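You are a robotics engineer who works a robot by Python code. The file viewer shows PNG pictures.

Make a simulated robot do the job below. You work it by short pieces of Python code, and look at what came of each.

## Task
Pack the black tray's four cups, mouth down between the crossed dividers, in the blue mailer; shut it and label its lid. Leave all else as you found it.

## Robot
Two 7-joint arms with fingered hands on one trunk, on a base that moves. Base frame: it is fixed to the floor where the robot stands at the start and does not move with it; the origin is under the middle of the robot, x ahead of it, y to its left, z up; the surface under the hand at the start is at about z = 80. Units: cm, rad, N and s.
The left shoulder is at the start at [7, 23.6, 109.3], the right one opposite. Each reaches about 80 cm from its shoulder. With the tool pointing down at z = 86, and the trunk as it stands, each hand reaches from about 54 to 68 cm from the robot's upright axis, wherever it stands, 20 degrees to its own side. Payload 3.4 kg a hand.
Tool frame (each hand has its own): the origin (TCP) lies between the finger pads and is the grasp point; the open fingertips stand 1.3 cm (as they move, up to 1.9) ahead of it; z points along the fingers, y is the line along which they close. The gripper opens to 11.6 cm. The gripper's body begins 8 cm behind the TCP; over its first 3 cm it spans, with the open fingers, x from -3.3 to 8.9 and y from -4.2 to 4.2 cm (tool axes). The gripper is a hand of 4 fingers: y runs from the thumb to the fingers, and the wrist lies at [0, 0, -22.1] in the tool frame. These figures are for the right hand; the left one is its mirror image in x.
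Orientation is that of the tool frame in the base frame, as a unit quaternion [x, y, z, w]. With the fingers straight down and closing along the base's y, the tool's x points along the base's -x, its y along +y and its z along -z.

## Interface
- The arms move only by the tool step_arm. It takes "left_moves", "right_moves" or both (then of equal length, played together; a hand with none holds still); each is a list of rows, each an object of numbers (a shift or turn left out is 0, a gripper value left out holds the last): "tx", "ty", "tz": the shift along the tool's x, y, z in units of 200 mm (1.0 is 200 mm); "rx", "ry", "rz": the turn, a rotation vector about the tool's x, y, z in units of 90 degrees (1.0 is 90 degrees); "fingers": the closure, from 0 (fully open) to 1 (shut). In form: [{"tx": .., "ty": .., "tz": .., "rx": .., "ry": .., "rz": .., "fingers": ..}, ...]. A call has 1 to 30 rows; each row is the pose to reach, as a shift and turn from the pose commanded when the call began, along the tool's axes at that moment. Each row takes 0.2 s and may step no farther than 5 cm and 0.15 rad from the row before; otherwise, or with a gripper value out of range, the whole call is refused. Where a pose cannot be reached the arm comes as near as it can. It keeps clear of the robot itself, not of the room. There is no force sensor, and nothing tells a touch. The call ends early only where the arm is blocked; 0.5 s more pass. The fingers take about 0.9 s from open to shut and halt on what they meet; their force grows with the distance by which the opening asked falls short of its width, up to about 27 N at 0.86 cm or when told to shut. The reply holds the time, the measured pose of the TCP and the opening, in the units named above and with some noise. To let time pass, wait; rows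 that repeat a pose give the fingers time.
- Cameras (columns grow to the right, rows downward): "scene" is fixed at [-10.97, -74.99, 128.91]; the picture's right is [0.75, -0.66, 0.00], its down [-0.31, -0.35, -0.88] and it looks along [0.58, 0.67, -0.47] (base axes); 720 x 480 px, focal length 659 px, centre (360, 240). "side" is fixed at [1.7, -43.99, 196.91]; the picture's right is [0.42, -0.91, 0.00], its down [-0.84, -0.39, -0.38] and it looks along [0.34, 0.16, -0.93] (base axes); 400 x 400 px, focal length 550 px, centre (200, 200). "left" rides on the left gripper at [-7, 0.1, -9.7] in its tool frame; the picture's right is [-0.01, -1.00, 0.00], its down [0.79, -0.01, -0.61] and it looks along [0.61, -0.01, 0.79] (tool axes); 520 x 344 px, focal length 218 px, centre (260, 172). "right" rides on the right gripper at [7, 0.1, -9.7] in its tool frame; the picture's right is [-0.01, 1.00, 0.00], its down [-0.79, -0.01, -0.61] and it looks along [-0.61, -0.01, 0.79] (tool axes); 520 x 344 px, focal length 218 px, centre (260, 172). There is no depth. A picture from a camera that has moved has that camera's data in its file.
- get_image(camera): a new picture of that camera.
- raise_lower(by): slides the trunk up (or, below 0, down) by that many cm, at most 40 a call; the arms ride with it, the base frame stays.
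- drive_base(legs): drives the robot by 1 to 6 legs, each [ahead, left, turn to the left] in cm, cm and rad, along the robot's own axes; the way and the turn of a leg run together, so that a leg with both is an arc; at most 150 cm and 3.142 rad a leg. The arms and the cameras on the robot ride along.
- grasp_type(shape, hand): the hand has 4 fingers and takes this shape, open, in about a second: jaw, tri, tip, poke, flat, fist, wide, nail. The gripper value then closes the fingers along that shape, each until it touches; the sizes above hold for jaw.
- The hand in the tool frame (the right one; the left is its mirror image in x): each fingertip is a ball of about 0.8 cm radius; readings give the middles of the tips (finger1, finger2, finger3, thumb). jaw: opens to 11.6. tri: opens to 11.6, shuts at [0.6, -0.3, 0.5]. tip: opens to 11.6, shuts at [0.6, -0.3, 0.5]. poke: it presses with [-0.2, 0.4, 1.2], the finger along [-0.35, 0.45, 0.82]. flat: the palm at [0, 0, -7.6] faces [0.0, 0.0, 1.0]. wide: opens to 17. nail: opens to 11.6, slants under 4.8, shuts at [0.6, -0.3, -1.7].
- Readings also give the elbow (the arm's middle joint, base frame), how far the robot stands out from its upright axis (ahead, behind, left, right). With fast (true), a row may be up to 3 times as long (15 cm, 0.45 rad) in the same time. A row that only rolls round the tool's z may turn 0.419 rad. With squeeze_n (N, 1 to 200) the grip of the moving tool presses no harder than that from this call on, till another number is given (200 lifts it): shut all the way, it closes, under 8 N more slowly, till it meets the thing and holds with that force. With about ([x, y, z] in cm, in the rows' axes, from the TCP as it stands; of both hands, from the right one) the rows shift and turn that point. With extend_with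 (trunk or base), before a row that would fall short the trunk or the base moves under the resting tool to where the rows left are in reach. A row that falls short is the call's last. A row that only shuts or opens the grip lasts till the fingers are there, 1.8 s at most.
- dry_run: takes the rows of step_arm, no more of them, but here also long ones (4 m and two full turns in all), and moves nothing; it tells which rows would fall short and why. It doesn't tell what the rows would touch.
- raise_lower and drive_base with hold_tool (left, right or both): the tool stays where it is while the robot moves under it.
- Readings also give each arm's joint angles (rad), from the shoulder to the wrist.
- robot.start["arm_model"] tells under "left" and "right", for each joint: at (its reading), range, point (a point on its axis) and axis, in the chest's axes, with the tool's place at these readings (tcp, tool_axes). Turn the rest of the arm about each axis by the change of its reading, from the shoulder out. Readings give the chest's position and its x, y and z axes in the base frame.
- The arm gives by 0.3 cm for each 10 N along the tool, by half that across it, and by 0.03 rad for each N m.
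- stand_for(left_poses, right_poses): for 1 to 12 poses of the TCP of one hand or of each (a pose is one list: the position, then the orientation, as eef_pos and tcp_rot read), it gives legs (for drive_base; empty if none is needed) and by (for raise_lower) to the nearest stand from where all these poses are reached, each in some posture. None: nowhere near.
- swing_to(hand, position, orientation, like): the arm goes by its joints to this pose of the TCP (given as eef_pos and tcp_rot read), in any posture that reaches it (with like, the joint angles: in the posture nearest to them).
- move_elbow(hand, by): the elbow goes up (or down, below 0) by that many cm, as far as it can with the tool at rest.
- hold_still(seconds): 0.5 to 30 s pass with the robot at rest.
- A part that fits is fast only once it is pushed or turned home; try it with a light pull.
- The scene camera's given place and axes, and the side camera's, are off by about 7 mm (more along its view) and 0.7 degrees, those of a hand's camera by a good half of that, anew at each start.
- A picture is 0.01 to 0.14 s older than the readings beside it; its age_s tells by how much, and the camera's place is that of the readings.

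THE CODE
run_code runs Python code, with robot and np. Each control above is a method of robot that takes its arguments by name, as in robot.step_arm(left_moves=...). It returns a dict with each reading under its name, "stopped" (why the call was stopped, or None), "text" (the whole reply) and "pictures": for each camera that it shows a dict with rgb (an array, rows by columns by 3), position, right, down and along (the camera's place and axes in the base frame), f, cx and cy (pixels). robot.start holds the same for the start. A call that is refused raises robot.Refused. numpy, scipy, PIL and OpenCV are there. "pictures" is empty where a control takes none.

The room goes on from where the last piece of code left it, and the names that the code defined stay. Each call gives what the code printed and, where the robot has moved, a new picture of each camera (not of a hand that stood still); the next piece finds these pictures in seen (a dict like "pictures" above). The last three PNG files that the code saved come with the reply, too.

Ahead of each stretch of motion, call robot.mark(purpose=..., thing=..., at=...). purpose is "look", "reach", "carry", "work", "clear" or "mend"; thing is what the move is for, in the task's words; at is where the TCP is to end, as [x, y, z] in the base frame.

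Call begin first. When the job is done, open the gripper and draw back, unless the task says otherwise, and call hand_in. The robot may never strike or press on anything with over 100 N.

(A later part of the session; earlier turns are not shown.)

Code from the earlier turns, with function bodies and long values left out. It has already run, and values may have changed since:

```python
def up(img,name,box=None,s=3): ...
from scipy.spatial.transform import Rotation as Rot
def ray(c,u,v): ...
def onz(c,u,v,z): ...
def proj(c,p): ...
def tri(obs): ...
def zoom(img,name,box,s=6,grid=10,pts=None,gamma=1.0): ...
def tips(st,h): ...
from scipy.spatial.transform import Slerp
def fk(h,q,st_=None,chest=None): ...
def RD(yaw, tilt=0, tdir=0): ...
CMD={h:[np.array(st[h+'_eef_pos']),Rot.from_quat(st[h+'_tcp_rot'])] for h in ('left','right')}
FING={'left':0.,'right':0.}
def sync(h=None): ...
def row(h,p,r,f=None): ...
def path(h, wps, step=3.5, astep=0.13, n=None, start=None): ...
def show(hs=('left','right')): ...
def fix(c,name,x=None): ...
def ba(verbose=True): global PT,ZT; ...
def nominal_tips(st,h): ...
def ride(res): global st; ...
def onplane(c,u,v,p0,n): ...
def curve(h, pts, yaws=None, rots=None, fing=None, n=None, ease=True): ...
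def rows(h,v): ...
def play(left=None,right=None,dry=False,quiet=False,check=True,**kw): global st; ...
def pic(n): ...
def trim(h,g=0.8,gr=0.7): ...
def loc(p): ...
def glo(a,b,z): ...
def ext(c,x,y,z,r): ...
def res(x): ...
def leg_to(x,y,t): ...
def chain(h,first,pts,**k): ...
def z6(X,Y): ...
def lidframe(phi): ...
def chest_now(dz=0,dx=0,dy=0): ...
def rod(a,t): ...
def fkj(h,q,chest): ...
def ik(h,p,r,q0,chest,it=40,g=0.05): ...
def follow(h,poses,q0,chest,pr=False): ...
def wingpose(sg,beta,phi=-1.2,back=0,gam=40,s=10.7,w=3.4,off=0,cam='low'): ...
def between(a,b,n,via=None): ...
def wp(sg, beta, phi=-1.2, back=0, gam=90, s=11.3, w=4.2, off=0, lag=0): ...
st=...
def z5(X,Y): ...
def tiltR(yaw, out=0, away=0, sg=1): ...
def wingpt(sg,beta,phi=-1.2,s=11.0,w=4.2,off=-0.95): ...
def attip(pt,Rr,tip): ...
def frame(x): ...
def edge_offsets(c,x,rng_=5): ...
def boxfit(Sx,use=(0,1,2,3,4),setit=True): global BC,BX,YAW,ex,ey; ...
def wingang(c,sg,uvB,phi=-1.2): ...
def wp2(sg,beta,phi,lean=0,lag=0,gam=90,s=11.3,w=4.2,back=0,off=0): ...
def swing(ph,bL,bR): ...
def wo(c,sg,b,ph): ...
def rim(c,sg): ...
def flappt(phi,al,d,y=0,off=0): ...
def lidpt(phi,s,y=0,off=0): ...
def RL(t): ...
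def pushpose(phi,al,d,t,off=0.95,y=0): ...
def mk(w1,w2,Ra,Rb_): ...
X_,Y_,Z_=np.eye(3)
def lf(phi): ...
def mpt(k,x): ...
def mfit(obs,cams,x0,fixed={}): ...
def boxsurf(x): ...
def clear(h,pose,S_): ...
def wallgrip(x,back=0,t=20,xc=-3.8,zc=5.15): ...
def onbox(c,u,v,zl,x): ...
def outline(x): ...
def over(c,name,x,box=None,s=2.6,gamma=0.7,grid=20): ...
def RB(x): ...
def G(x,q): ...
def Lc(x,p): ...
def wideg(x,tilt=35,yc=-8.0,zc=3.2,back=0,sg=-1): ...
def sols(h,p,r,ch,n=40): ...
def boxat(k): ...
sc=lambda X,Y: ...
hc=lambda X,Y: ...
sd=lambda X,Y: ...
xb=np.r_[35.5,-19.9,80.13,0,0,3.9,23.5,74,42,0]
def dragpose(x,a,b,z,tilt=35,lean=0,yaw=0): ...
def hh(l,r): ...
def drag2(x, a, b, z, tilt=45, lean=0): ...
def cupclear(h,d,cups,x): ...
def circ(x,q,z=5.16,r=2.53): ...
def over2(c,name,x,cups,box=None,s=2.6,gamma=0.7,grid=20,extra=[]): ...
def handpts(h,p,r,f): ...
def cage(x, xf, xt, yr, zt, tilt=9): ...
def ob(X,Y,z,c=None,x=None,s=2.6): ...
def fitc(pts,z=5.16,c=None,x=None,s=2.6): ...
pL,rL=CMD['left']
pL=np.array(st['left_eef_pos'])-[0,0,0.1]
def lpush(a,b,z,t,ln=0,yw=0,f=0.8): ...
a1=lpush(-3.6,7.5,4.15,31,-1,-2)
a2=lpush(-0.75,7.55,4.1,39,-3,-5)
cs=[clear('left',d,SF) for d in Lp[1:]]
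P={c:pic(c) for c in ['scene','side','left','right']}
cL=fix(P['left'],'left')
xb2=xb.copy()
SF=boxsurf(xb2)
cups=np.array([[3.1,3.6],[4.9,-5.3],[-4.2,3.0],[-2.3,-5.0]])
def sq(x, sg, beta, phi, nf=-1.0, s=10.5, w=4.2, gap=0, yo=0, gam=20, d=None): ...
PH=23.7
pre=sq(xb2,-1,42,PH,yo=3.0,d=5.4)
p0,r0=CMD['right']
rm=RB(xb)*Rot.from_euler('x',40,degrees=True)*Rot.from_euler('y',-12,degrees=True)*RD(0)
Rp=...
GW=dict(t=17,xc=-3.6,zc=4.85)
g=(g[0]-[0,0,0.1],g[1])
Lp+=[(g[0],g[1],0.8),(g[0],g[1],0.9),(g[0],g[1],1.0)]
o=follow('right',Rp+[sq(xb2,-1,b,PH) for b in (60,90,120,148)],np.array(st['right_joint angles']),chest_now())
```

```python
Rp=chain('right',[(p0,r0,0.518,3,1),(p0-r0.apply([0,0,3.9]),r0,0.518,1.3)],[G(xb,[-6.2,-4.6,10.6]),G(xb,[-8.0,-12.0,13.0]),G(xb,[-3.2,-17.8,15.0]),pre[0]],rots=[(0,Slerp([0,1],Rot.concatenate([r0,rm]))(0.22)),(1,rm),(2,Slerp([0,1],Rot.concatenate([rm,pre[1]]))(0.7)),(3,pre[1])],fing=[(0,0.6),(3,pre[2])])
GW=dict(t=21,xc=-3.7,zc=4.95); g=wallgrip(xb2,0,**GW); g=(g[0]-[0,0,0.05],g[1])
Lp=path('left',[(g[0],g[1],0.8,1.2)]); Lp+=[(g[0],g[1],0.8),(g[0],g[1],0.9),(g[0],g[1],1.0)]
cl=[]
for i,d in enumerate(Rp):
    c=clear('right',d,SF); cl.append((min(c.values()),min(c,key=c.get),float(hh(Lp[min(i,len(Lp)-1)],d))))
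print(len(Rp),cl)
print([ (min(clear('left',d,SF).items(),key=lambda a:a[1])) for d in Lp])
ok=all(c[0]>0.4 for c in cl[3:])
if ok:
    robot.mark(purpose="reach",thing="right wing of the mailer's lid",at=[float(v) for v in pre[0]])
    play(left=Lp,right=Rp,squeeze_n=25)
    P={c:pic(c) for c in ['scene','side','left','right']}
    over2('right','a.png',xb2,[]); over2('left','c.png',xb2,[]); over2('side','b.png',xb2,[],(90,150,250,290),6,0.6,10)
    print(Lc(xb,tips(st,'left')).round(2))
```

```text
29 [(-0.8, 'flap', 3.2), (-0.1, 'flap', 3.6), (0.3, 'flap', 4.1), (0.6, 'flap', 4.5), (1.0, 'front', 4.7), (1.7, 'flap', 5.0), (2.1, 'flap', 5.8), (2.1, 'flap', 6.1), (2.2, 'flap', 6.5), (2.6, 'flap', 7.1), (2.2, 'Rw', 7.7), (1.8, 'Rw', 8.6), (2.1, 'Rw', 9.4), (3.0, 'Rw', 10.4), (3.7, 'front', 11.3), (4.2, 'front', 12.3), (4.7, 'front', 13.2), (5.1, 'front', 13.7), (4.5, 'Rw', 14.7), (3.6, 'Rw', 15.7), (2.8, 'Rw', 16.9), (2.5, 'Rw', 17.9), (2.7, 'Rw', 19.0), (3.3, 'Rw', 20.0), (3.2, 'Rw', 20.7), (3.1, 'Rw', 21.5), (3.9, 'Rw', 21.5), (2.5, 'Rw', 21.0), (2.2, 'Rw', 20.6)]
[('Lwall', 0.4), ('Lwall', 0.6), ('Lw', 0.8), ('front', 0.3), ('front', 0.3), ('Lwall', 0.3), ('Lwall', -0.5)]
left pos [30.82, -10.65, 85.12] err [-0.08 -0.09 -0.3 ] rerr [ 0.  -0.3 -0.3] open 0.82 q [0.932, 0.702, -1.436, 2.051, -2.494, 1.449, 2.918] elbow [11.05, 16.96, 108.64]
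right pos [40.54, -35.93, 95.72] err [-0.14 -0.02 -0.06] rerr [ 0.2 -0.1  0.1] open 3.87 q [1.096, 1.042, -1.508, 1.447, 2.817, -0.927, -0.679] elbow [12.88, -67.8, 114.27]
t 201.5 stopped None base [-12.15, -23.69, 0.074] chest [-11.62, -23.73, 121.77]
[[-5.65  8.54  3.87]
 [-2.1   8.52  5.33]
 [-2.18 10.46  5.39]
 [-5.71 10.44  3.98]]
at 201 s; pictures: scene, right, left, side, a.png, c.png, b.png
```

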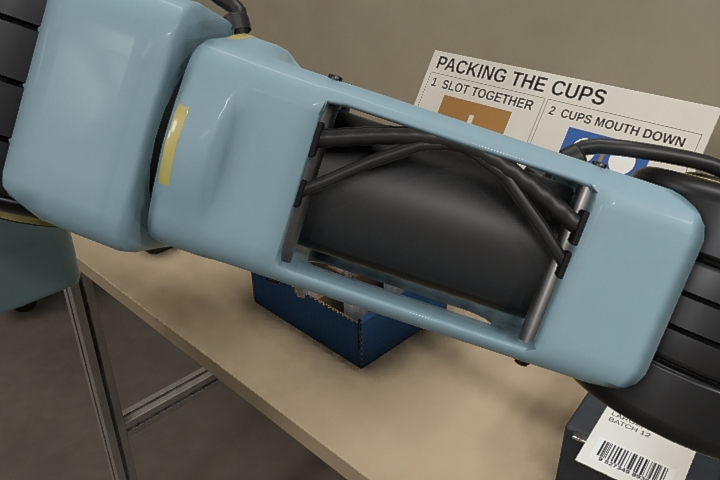

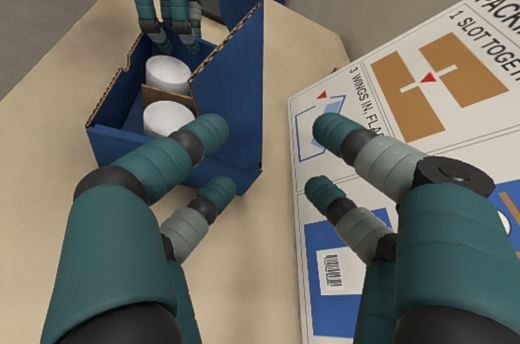

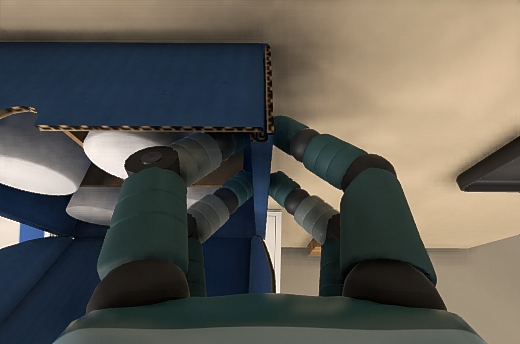

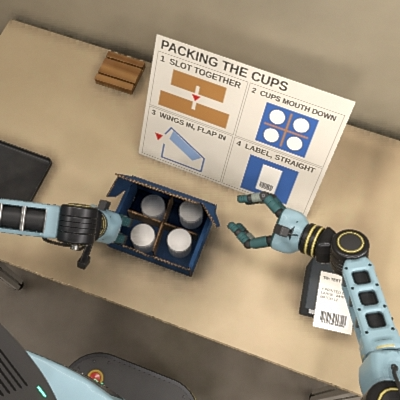

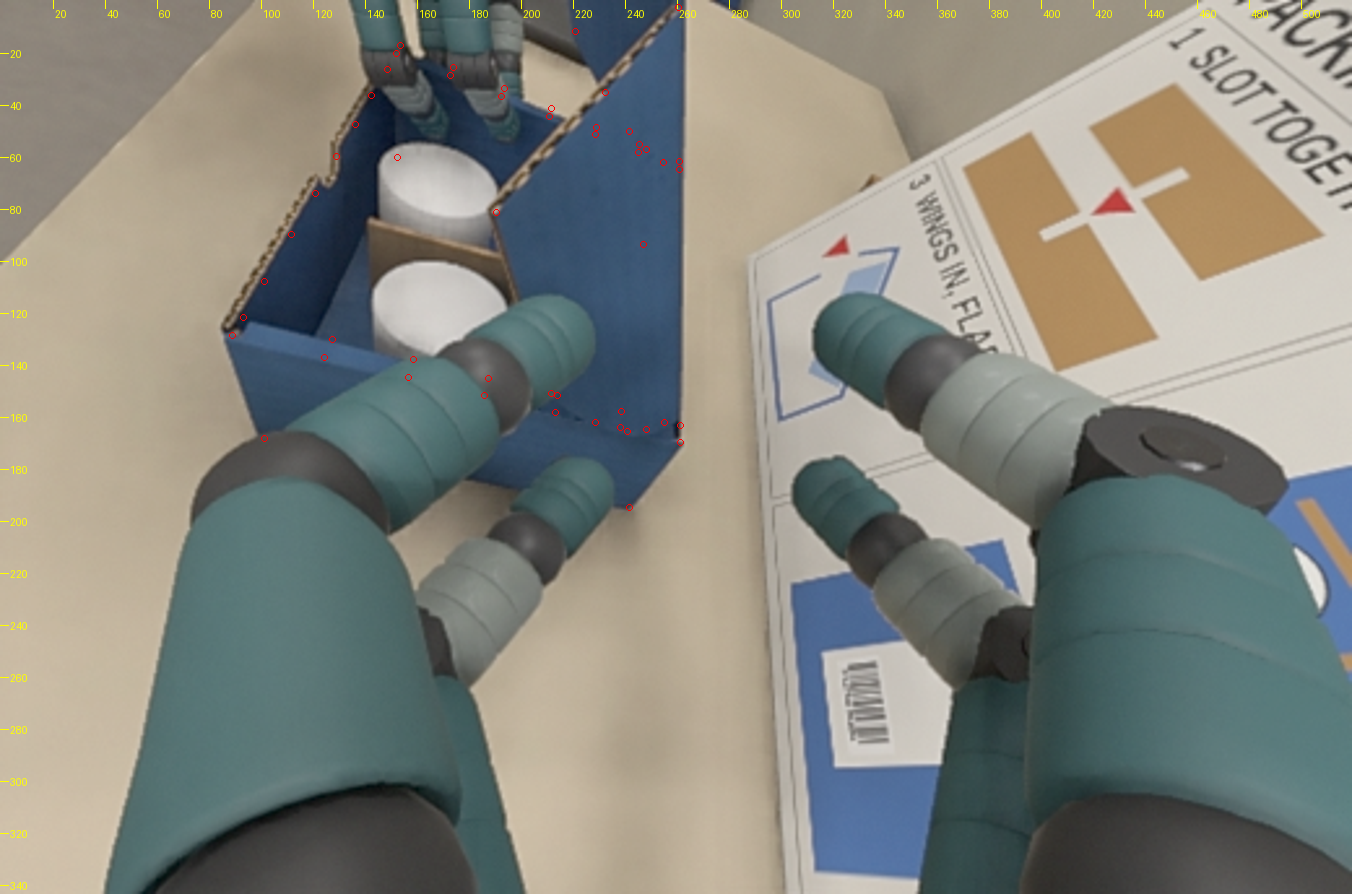

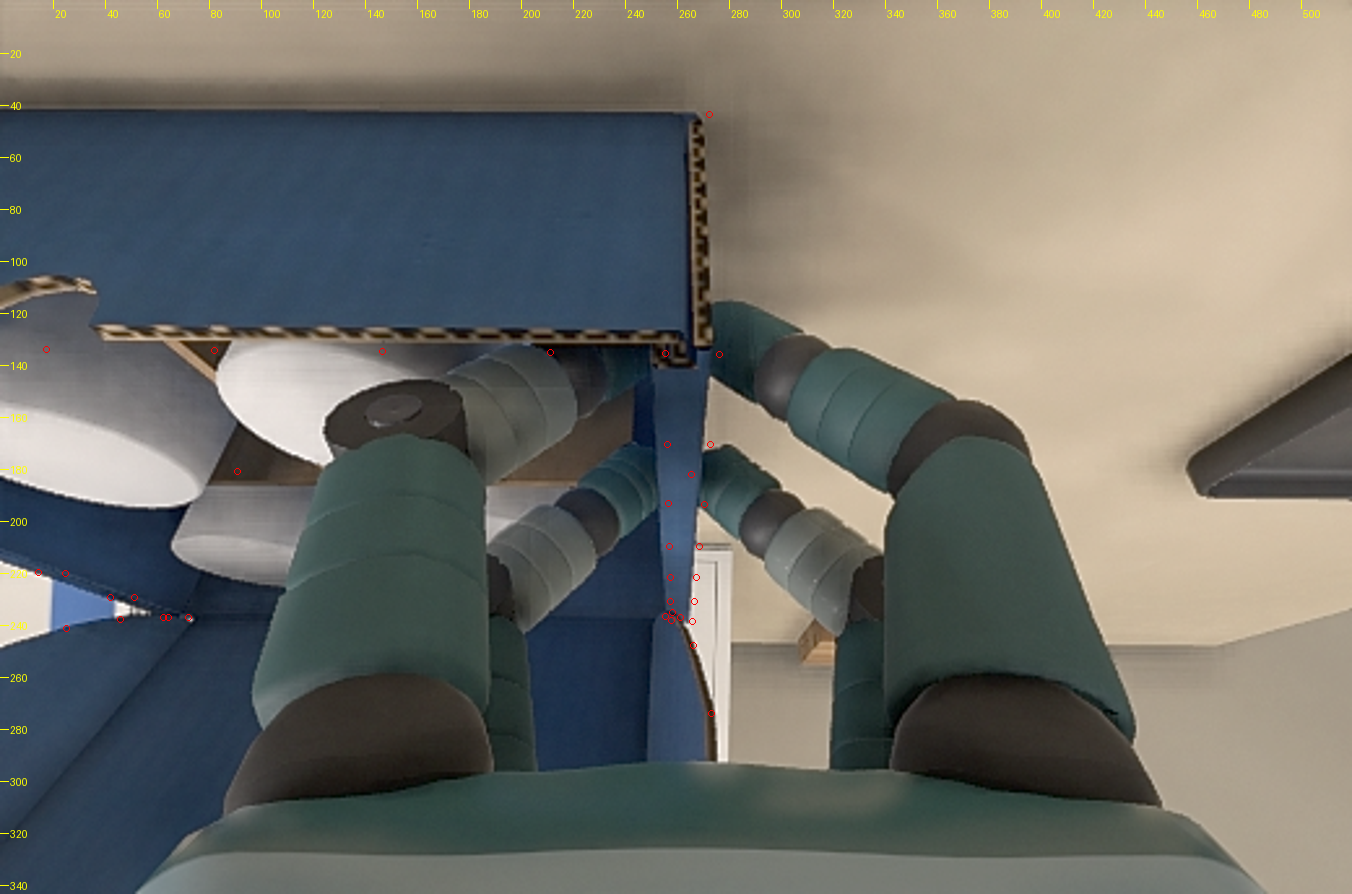

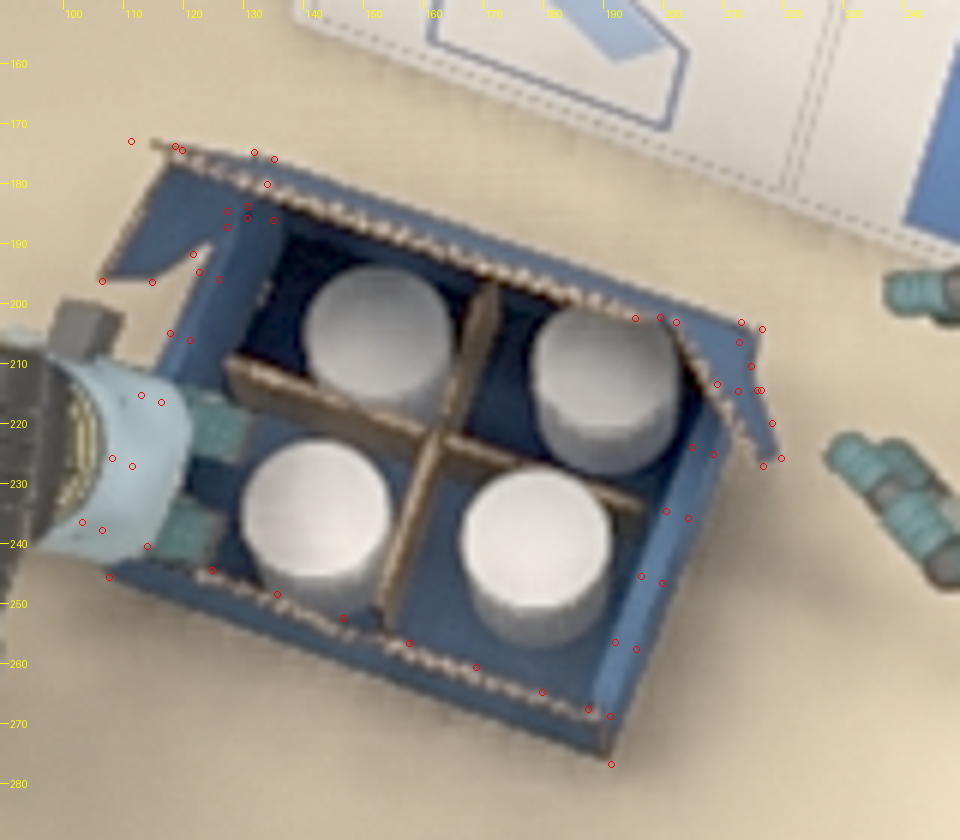

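```python
def sqs(sg,b0,bs,x,ph):
    out=[]
    for b,d in bs:
        H,sh,n=lf(ph); thn=4.2*np.sin(np.radians(b))-0.93*np.cos(np.radians(b))
        p,r,f=sq(x,sg,b,ph,d=d)
        if b>112: p=p+RB(x).apply(n)*0.5*((d-0.92)-thn)*0  # centred on the front tip
        out.append((p,r,f))
    return out
Rp=path('right',[sq(xb2,-1,42,PH,yo=0.4,d=5.4)+(1.5,)])+sqs(-1,42,[(b,5.4) for b in (48,58,68,79,90,101,112)]+[(121,5.03),(131,4.7),(140,4.33)],xb2,PH)
robot.mark(purpose="work",thing="right wing of the mailer's lid",at=[float(v) for v in sq(xb2,-1,148,PH)[0]])
play(right=Rp,squeeze_n=27)
P={c:pic(c) for c in ['scene','side','left','right']}
xq=xb2.copy(); xq[6]=PH; xq[8]=140
over2('right','a.png',xq,[]); over2('side','b.png',xq,[],(90,150,250,290),6,0.6,10); over2('left','c.png',xq,[])
def lidc(x,p,ph):
    H,sh,n=lf(ph); q=Lc(x,p)-H; return np.c_[q@sh,q[:,1],q@n].round(2)
print(lidc(xb2,tips(st,'right'),PH))
```

```text
right pos [39.05, -27.35, 94.41] err [ 0.25 -0.51  0.3 ] rerr [ 0.1 -0.3 -0.4] open 2.05 q [0.843, 0.894, -1.223, 1.56, 2.492, -0.747, -0.461] elbow [13.29, -65.21, 110.07]
t 204.5 stopped None base [-12.15, -23.69, 0.074] chest [-11.66, -23.84, 121.9]
[[10.74 -6.8  -0.48]
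 [ 7.26 -8.29 -0.34]
 [ 7.22 -8.22  1.79]
 [10.67 -6.87  2.32]]
at 205 s; pictures: scene, right, left, side, a.png, b.png, c.png
```

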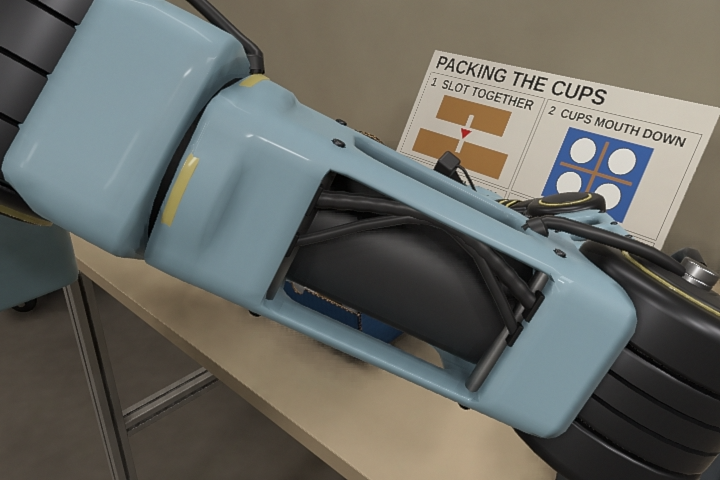

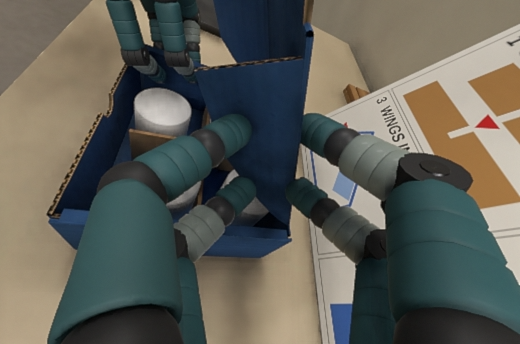

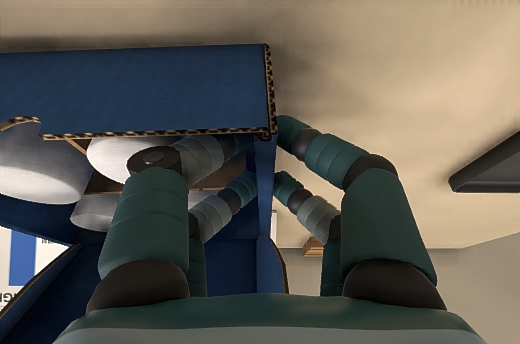

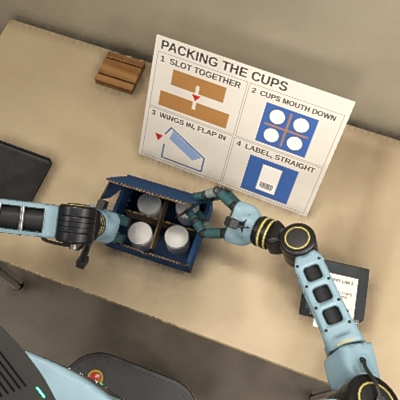

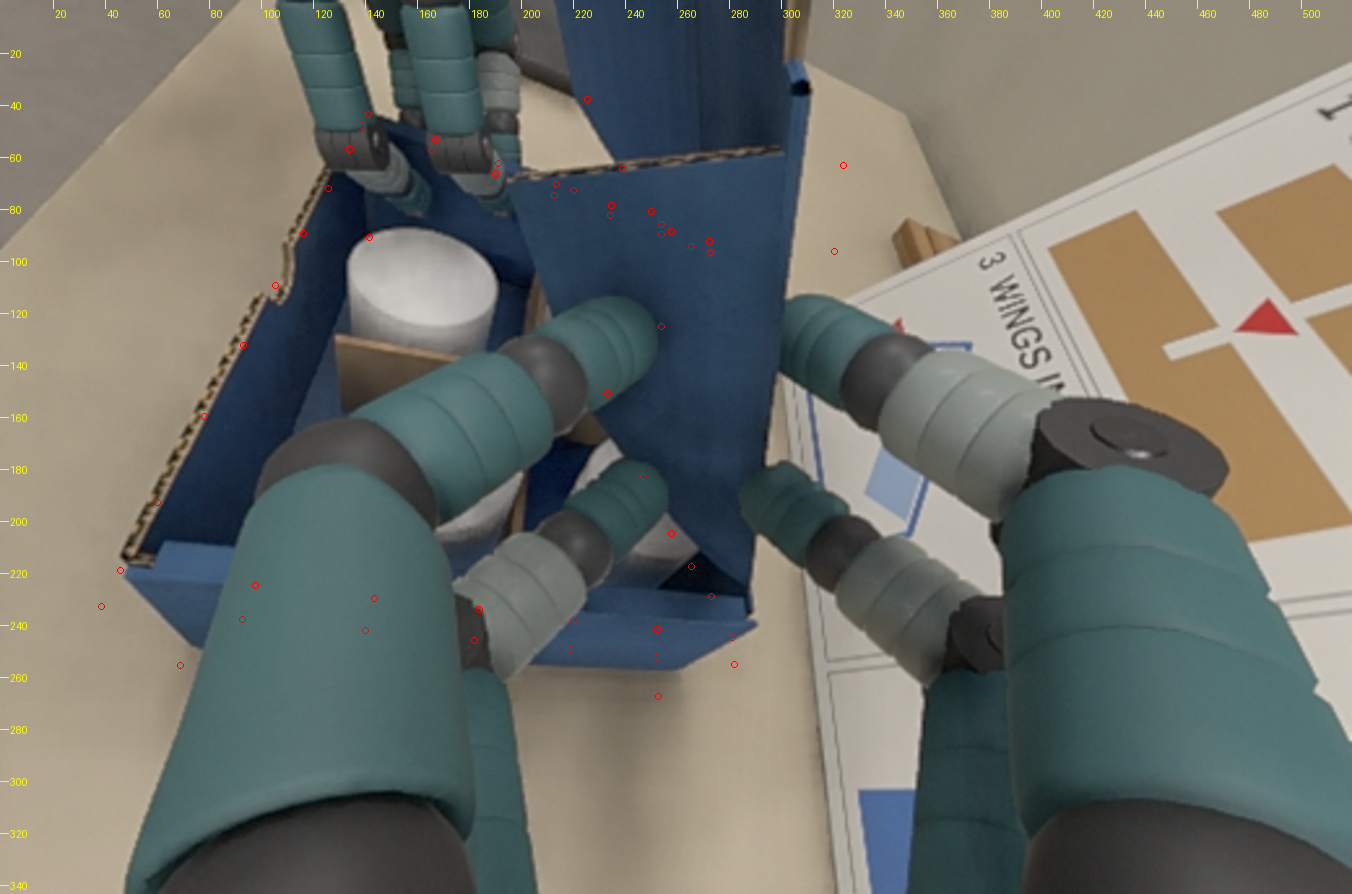

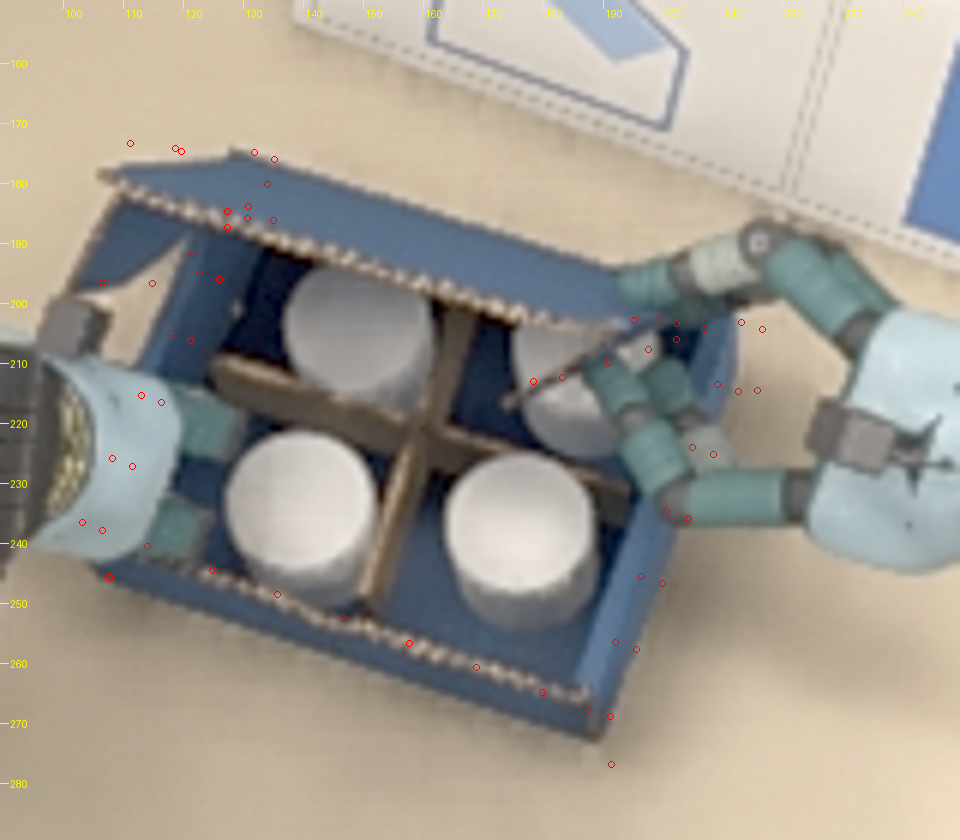

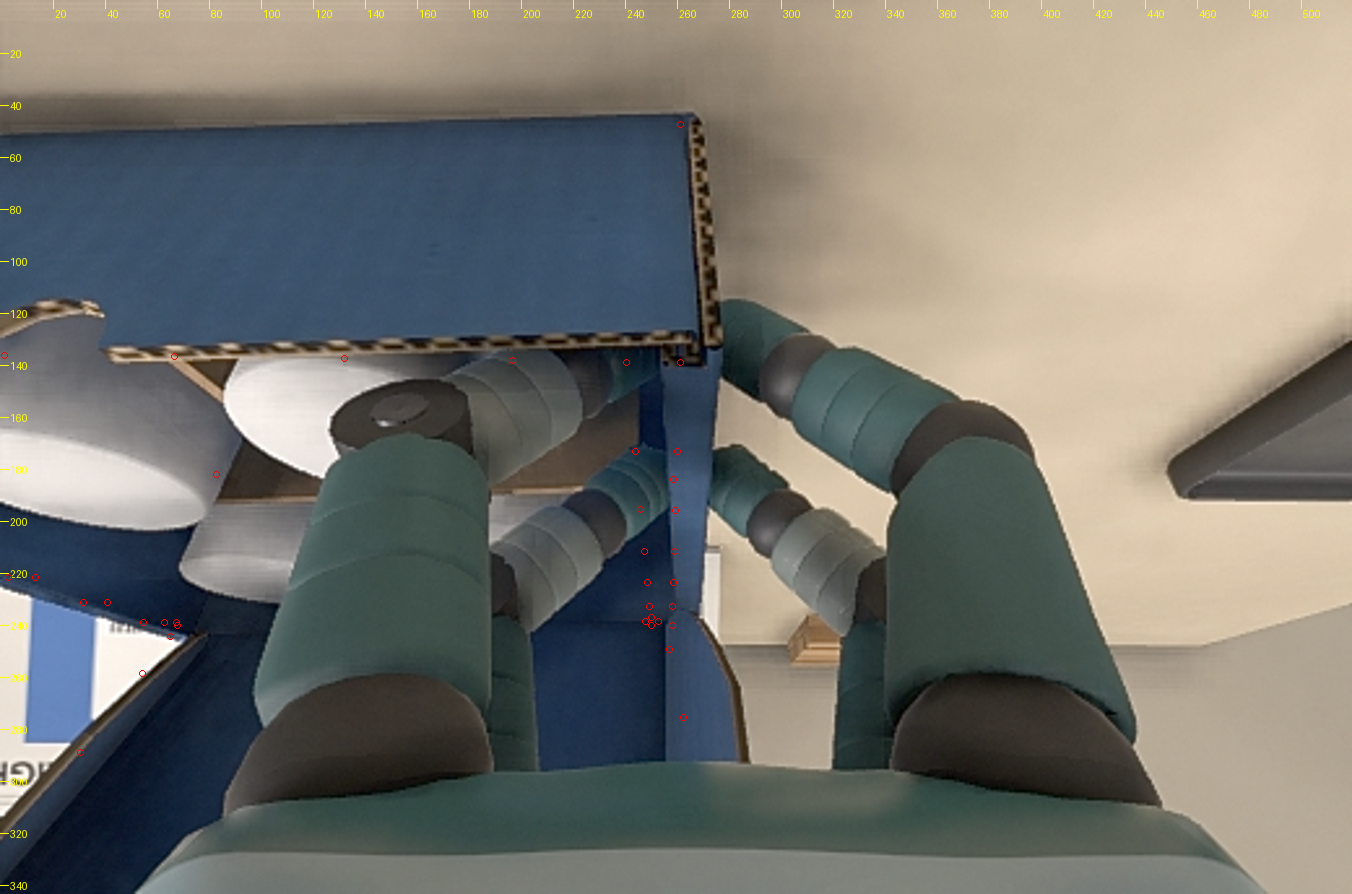

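```python
print(st['right_fingertips'],FING,st['right_opening']); print(lf(PH)); print(Lc(xb2,tips(st,'right')).round(2)); print([round(x[2],3) for x in Rp])
print(st['left_eef_pos'],st['left_fingertips'],CMD['left'][0])
cams={c:fix(P[c],c) for c in P}
sd=lambda X,Y:(90+X/6,150+Y/6)
obs=[(('b',-7.75,-9.9,6.37),'right',hc(123,572)),(('b',7.75,-9.9,6.37),'right',hc(757,625)),(('b',7.75,-9.9,0),'right',hc(681,669)),(('b',-7.75,-9.9,0),'right',hc(192,645)),(('w',-1,12.3,5.35),'right',hc(508,181)),(('w',-1,14.25,0),'right',hc(795,149)),(('l',14.93,-8.75),'right',hc(799,88)),
(('b',-7.75,9.9,0),'left',hc(700,115)),(('b',-7.75,9.9,6.37),'left',hc(721,347)),(('l',0,8.75),'left',hc(672,620)),(('l',0,-8.75),'left',hc(204,634)),
(('w',-1,12.3,5.35),'side',sd(506,404)),(('b',-7.75,-9.9,0),'side',sd(598,742)),(('b',7.75,9.9,6.37),'side',sd(232,150)),(('l',14.93,8.75),'side',sd(100,175))]
x2=mfit(obs,cams,np.r_[xb2[:6],25,74,105,0])
print(lidc(x2,tips(st,'right'),x2[6]))
```

```text
[[1.9, 1.41, 0.28], [-1.88, 1.26, 0.07], [-1.89, -0.87, 0.14], [1.82, -1.39, 0.21]] {'left': 1.0, 'right': 0.7646551724137931} 2.05
(array([7.62, 0.  , 6.37]), array([-0.40194778,  0.        ,  0.91566259]), array([-0.91566259, -0.        , -0.40194778]))
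[[ 3.74 -6.8  16.4 ]
 [ 5.01 -8.29 13.16]
 [ 3.08 -8.22 12.26]
 [ 1.2  -6.87 15.21]]
[0.672, 0.672, 0.672, 0.672, 0.672, 0.672, 0.672, 0.672, 0.672, 0.704, 0.733, 0.765]
[30.63, -9.98, 85.25] [[-1.93, 0.9, 0.3], [1.98, 0.81, 0.28], [1.89, -1.08, 0.43], [-1.84, -1.05, 0.52]] [ 30.9036465  -10.56099579  85.42210378]
x [ 35.4 -19.2  80.4  -2.    0.2   5.4  27.1  74.  127.2   0. ]
[(0, [1.0, -3.0]), (1, [-2.0, -1.0]), (2, [-4.0, 0.0]), (3, [2.0, -1.0]), (9, [-2.0, 0.0]), (14, [4.0, -2.0])]
[[10.4  -8.1  -0.62]
 [ 6.91 -9.51 -0.23]
 [ 6.98 -9.35  1.9 ]
 [10.49 -8.07  2.18]]
at 205 s; pictures: none, as the robot has not moved
```

```python
def sq2(x,sg,ph,yin,nc,d,s=10.5,gam=20):
    H,sh,n=lf(ph); g=np.radians(gam); z=-sg*Y_*np.cos(g)-sh*np.sin(g); upv=sh*np.cos(g)-sg*Y_*np.sin(g); y=-n; r=Rot.from_matrix(np.c_[np.cross(y,z),y,z])
    return G(x,H+sg*(8.75-yin)*Y_+s*sh+nc*n-0.42*z-1.9*upv),RB(x)*r,float(1-(d-1.6)/11.6)
a=sq2(xb2,-1,PH,1.9,1.0,5.2); b=sq2(xb2,-1,PH,1.6,0.95,5.2)
robot.mark(purpose="mend",thing="right wing of the mailer's lid",at=[float(v) for v in b[0]])
play(right=[a,b,b])
P={c:pic(c) for c in ['scene','side','left','right']}
xq[8]=128
over2('right','a.png',xq,[]); over2('side','b.png',xq,[],(90,150,250,290),6,0.6,10)
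print(lidc(xb2,tips(st,'right'),PH),st['right_fingertips'],st['left_eef_pos'])
```

```text
right pos [39.14, -27.84, 94.16] err [ 0.   -0.   -0.07] rerr [ 0.2 -0.1  0.2] open 3.96 q [0.836, 0.894, -1.213, 1.541, 2.499, -0.775, -0.473] elbow [12.79, -65.57, 109.65]
t 206.3 stopped None base [-12.14, -23.69, 0.074] chest [-11.51, -23.82, 121.82]
[[10.37 -7.06 -1.64]
 [ 6.8  -8.46 -1.78]
 [ 6.81 -8.48  3.46]
 [10.35 -7.11  3.93]] [[1.86, 2.62, 0.54], [-1.97, 2.75, 0.43], [-1.96, -2.49, 0.41], [1.84, -2.95, 0.5]] [30.84, -10.52, 85.27]
at 206 s; pictures: scene, right, left, side, a.png, b.png
```

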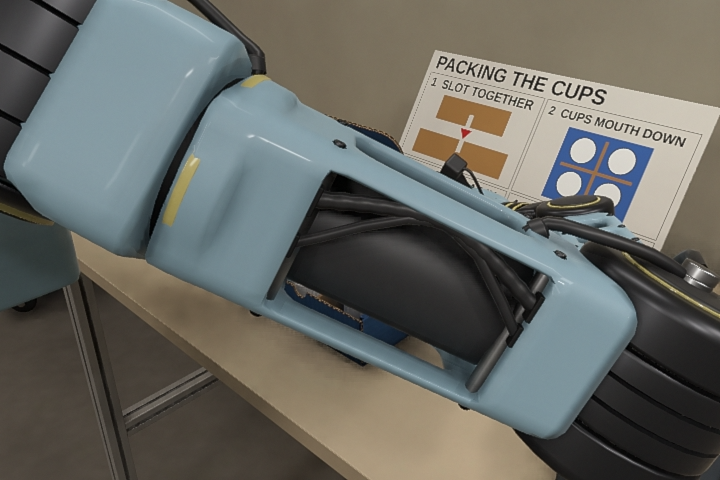

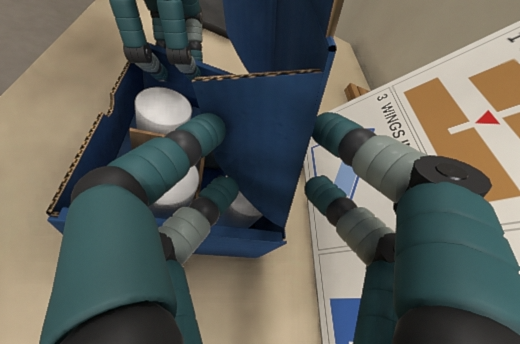

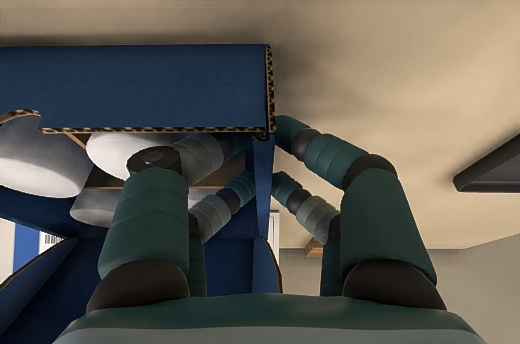

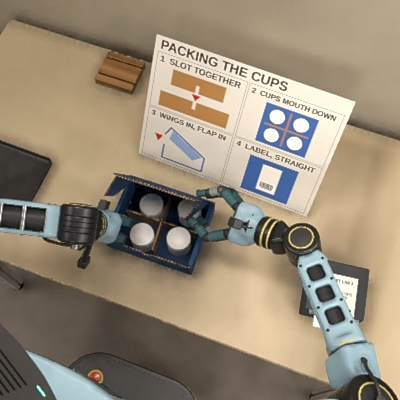

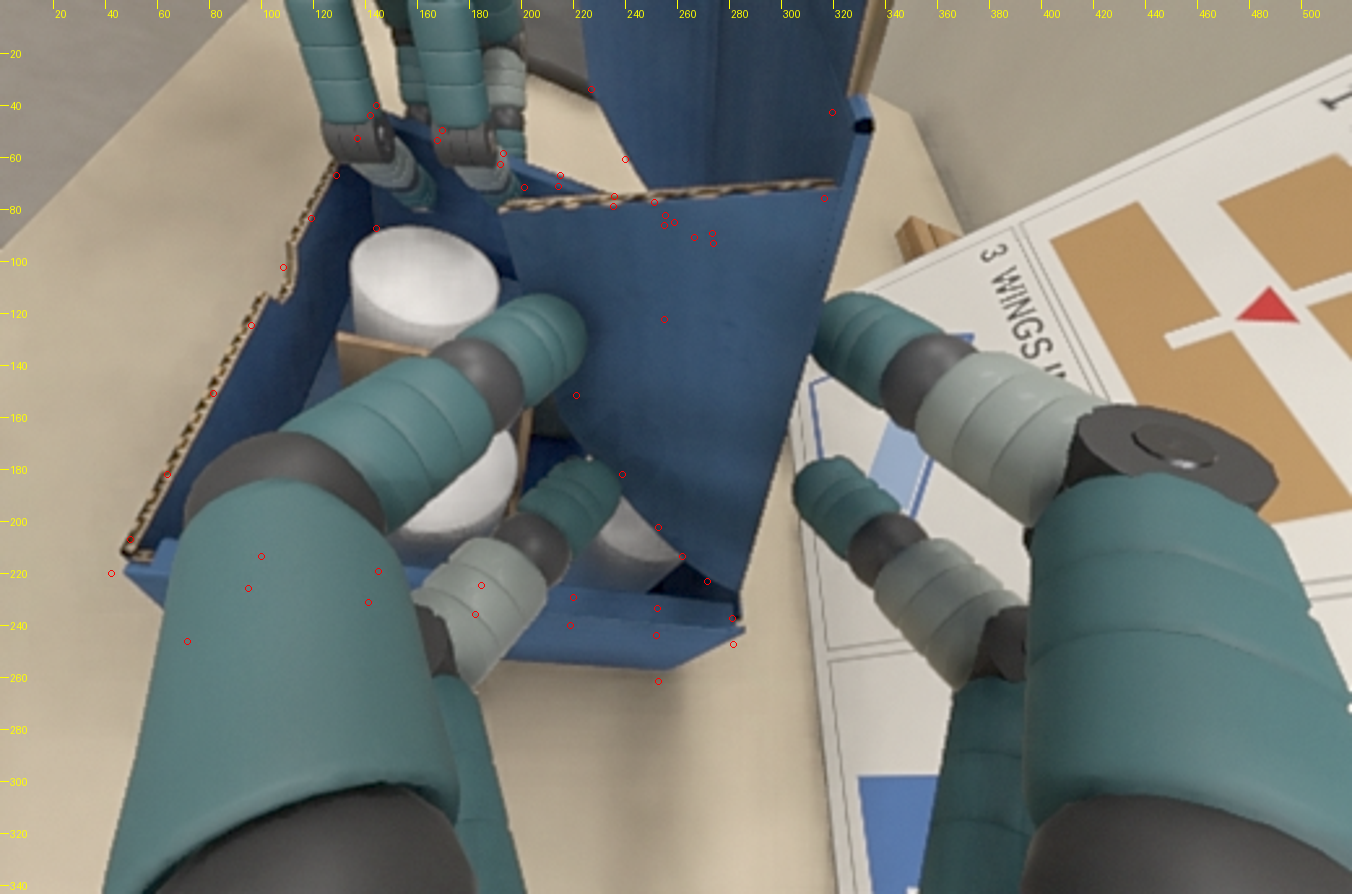

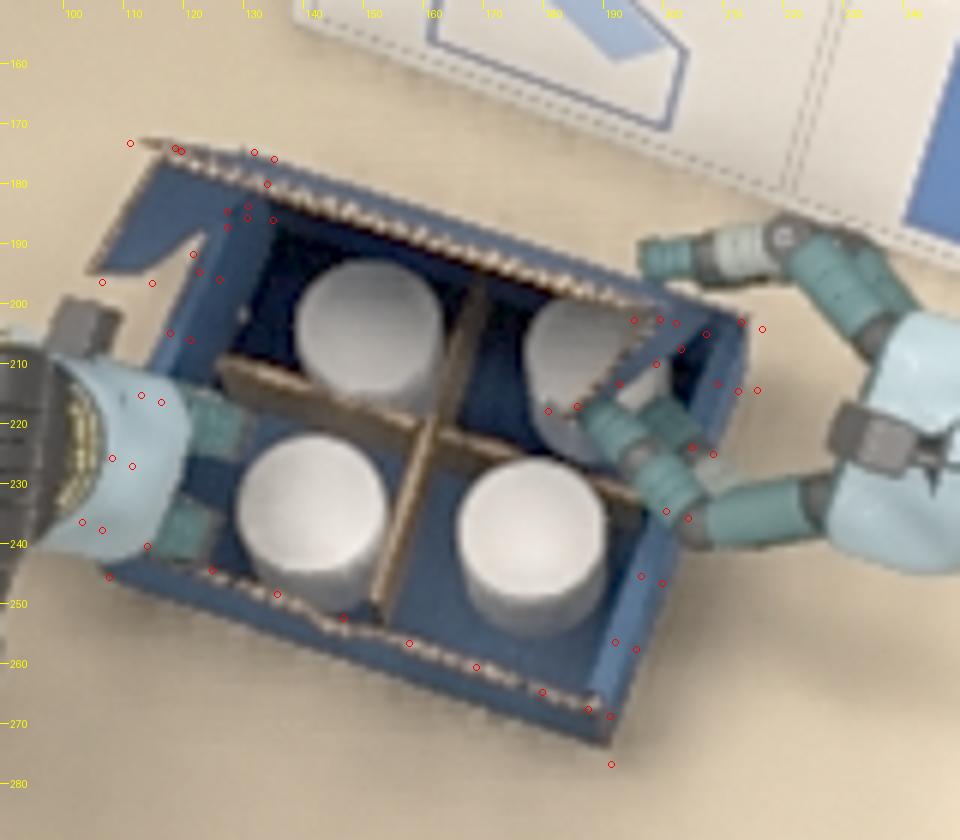

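```python
cams={c:fix(P[c],c) for c in P}
obs=[(('b',-7.75,-9.9,6.37),'right',hc(123,571)),(('b',7.75,-9.9,6.37),'right',hc(746,632)),(('b',7.75,-9.9,0),'right',hc(672,668)),(('w',-1,12.3,5.35),'right',hc(499,207)),(('w',-1,14.25,0),'right',hc(848,182)),(('l',14.93,-8.75),'right',hc(863,125)),(('l',0.1,-8.75),'right',hc(737,612)),
(('w',-1,12.3,5.35),'side',sd(560,420)),(('b',-7.75,-9.9,0),'side',sd(610,748)),(('b',7.75,9.9,6.37),'side',sd(245,148)),(('l',14.93,8.75),'side',sd(140,143)),(('w',1,12.3,5.35),'side',sd(87,274))]
x3=mfit(obs,cams,np.r_[xb2[:6],23,74,120,0])
print(lidc(x3,tips(st,'right'),x3[6]))
zoom(P['left'],'c.png',(0,20,320,344),3.2,20,gamma=0.6,pts=proj(cams['left'],outline(x3)))
```

```text
x [ 35.5 -19.7  80.3   0.3  -0.7   5.   23.2  68.7 118.7   0. ]
[(6, [1.0, -7.0]), (10, [4.0, 1.0])]
[[10.24 -7.22 -1.41]
 [ 6.69 -8.66 -1.51]
 [ 6.72 -8.61  3.73]
 [10.25 -7.19  4.16]]
at 206 s; pictures: c.png
```

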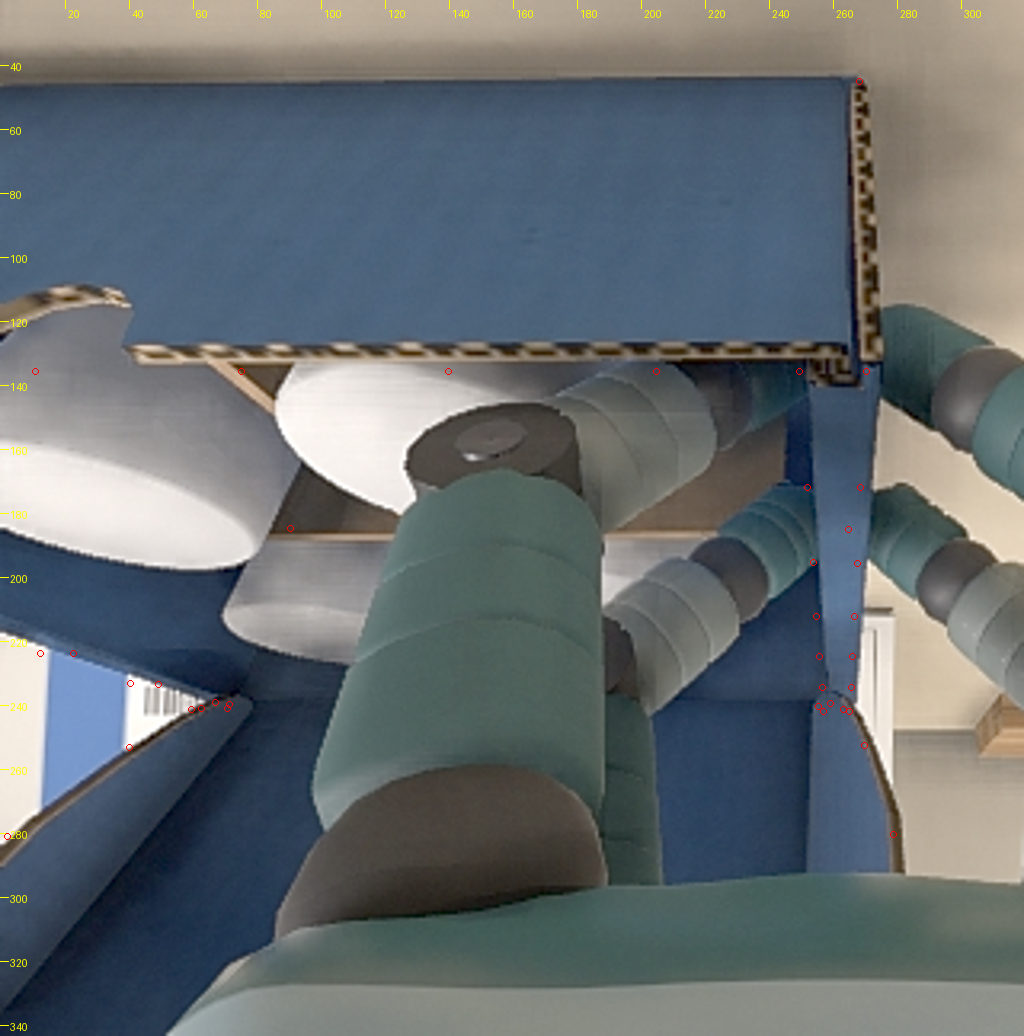

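```python
Rp=[sq2(xb2,-1,PH,2.0,0.95,5.2),sq2(xb2,-1,PH,2.35,0.9,4.75),sq2(xb2,-1,PH,2.5,0.85,4.25),sq2(xb2,-1,PH,2.5,0.8,3.75)]
robot.mark(purpose="work",thing="right wing of the mailer's lid",at=[float(v) for v in Rp[-1][0]])
play(right=Rp)
P={c:pic(c) for c in ['scene','side','left','right']}
xq=x3.copy(); xq[8]=143
over2('right','a.png',xq,[]); over2('side','b.png',xq,[],(90,150,250,290),6,0.6,10)
print(lidc(x3,tips(st,'right'),x3[6]),st['right_fingertips'],st['left_eef_pos'])
```

```text
right pos [39.33, -27.07, 94.28] err [ 0.12 -0.14 -0.01] rerr [ 0.1 -0.2  0.2] open 2.26 q [0.846, 0.876, -1.218, 1.539, 2.485, -0.761, -0.456] elbow [13.62, -65.06, 109.53]
t 208.0 stopped None base [-12.15, -23.69, 0.074] chest [-11.54, -23.82, 121.82]
[[10.49 -6.91  0.02]
 [ 6.98 -8.2  -0.18]
 [ 6.96 -8.42  1.69]
 [10.39 -6.88  2.26]] [[1.92, 0.91, 0.02], [-1.82, 1.14, 0.04], [-1.92, -0.73, -0.18], [1.82, -1.33, 0.06]] [30.82, -10.48, 85.27]
at 208 s; pictures: scene, right, side, a.png, b.png
```

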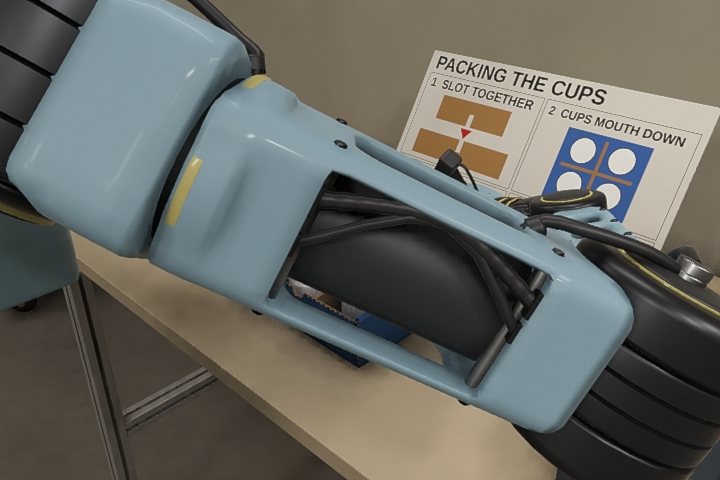

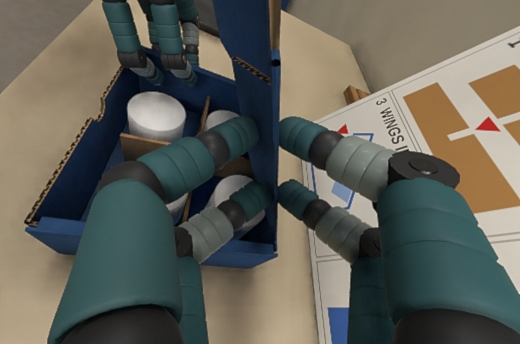

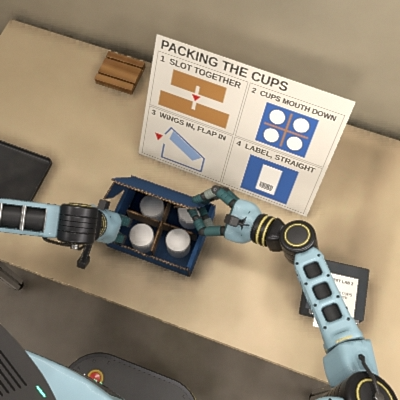

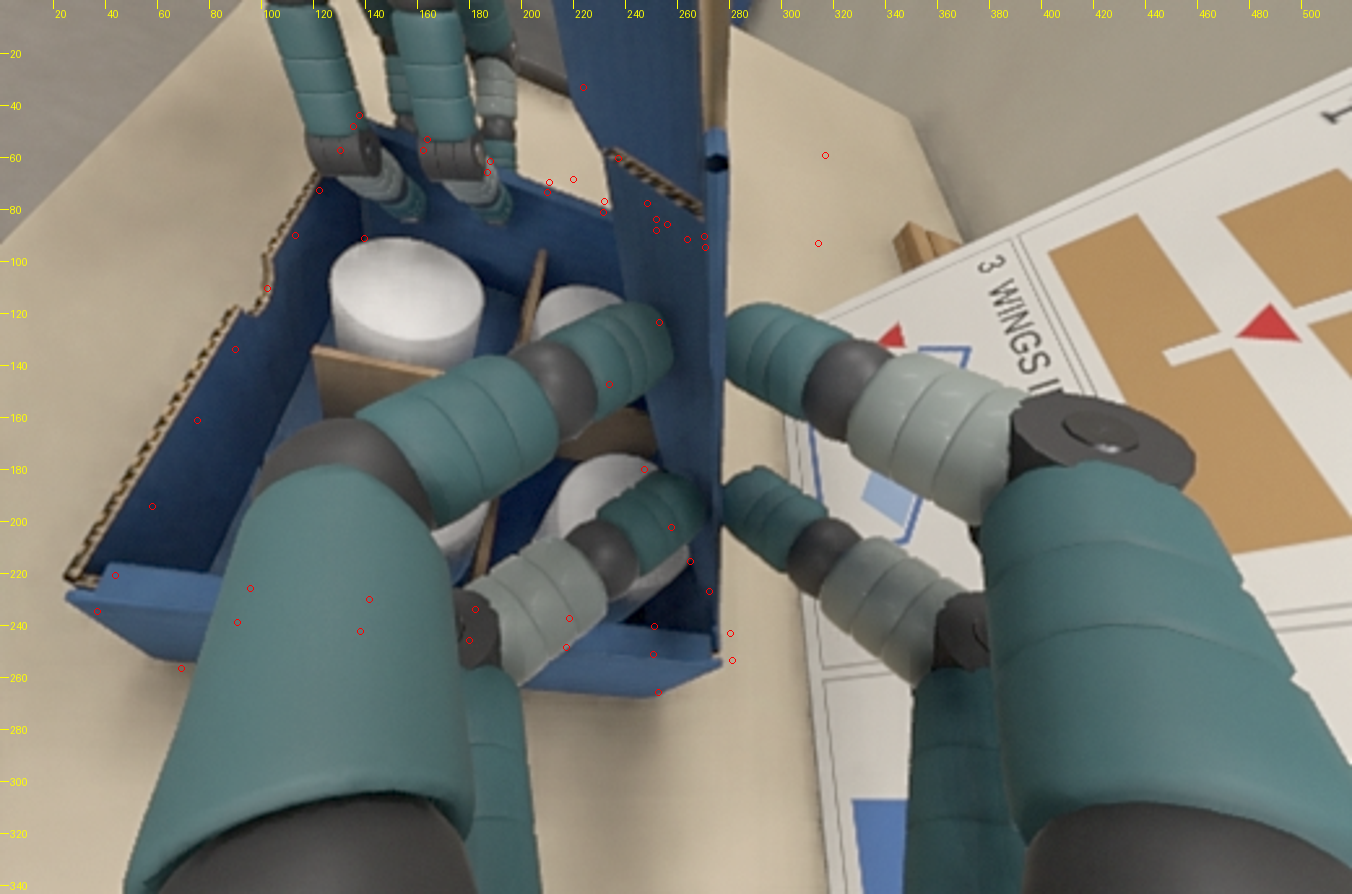

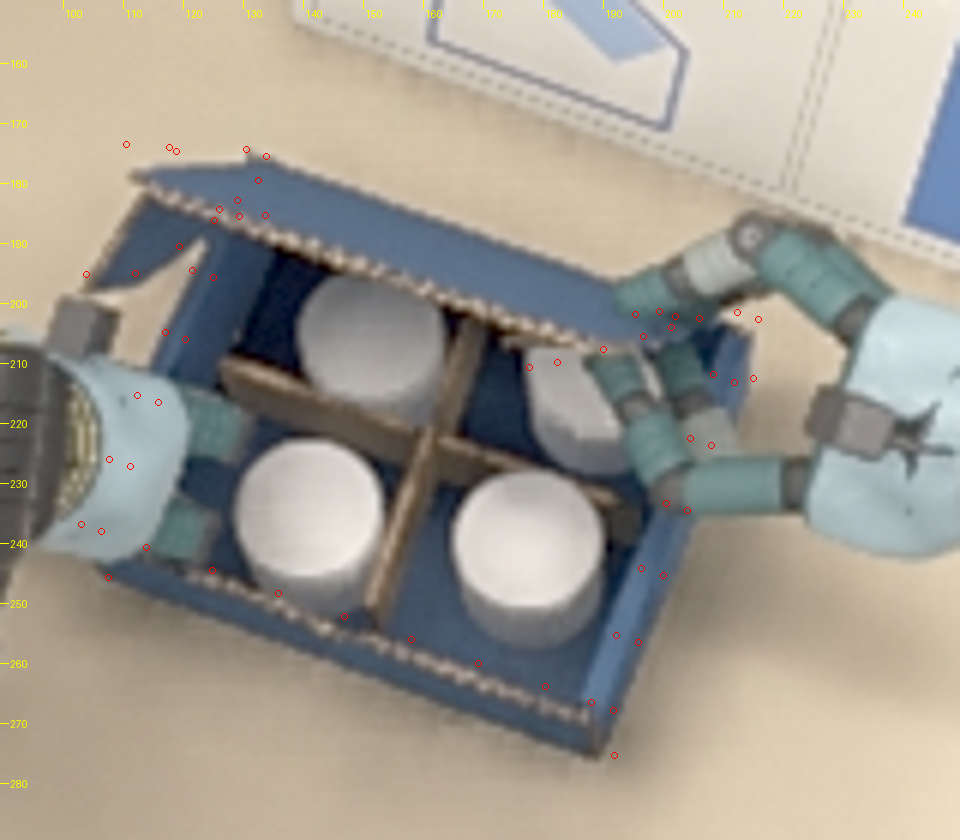

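```python
cams={c:fix(P[c],c) for c in P}
obs=[(('b',-7.75,-9.9,6.37),'right',hc(65,599)),(('b',7.75,-9.9,6.37),'right',hc(722,664)),(('b',7.75,-9.9,0),'right',hc(646,698)),(('w',-1,12.3,5.35),'right',hc(609,150)),(('w',-1,14.25,0),'right',hc(712,217)),(('l',14.93,-8.75),'right',hc(717,162)),
(('w',-1,12.3,5.35),'side',sd(503,342)),(('b',-7.75,-9.9,0),'side',sd(600,760)),(('b',7.75,9.9,6.37),'side',sd(248,152)),(('l',14.93,8.75),'side',sd(130,176))]
x4=mfit(obs,cams,np.r_[xb2[:6],27,74,155,0])
print(lidc(x4,tips(st,'right'),x4[6]))
```

```text
x [ 35.1 -19.9  80.2  -0.9   0.4   4.2  27.2  74.  161.6   0. ]
[(4, [1.0, 2.0]), (5, [-1.0, -2.0]), (7, [2.0, 1.0]), (9, [3.0, 0.0])]
[[10.34 -7.   -0.86]
 [ 6.79 -8.21 -0.9 ]
 [ 6.86 -8.43  0.97]
 [10.35 -6.98  1.38]]
at 208 s; pictures: none, as the robot has not moved
```

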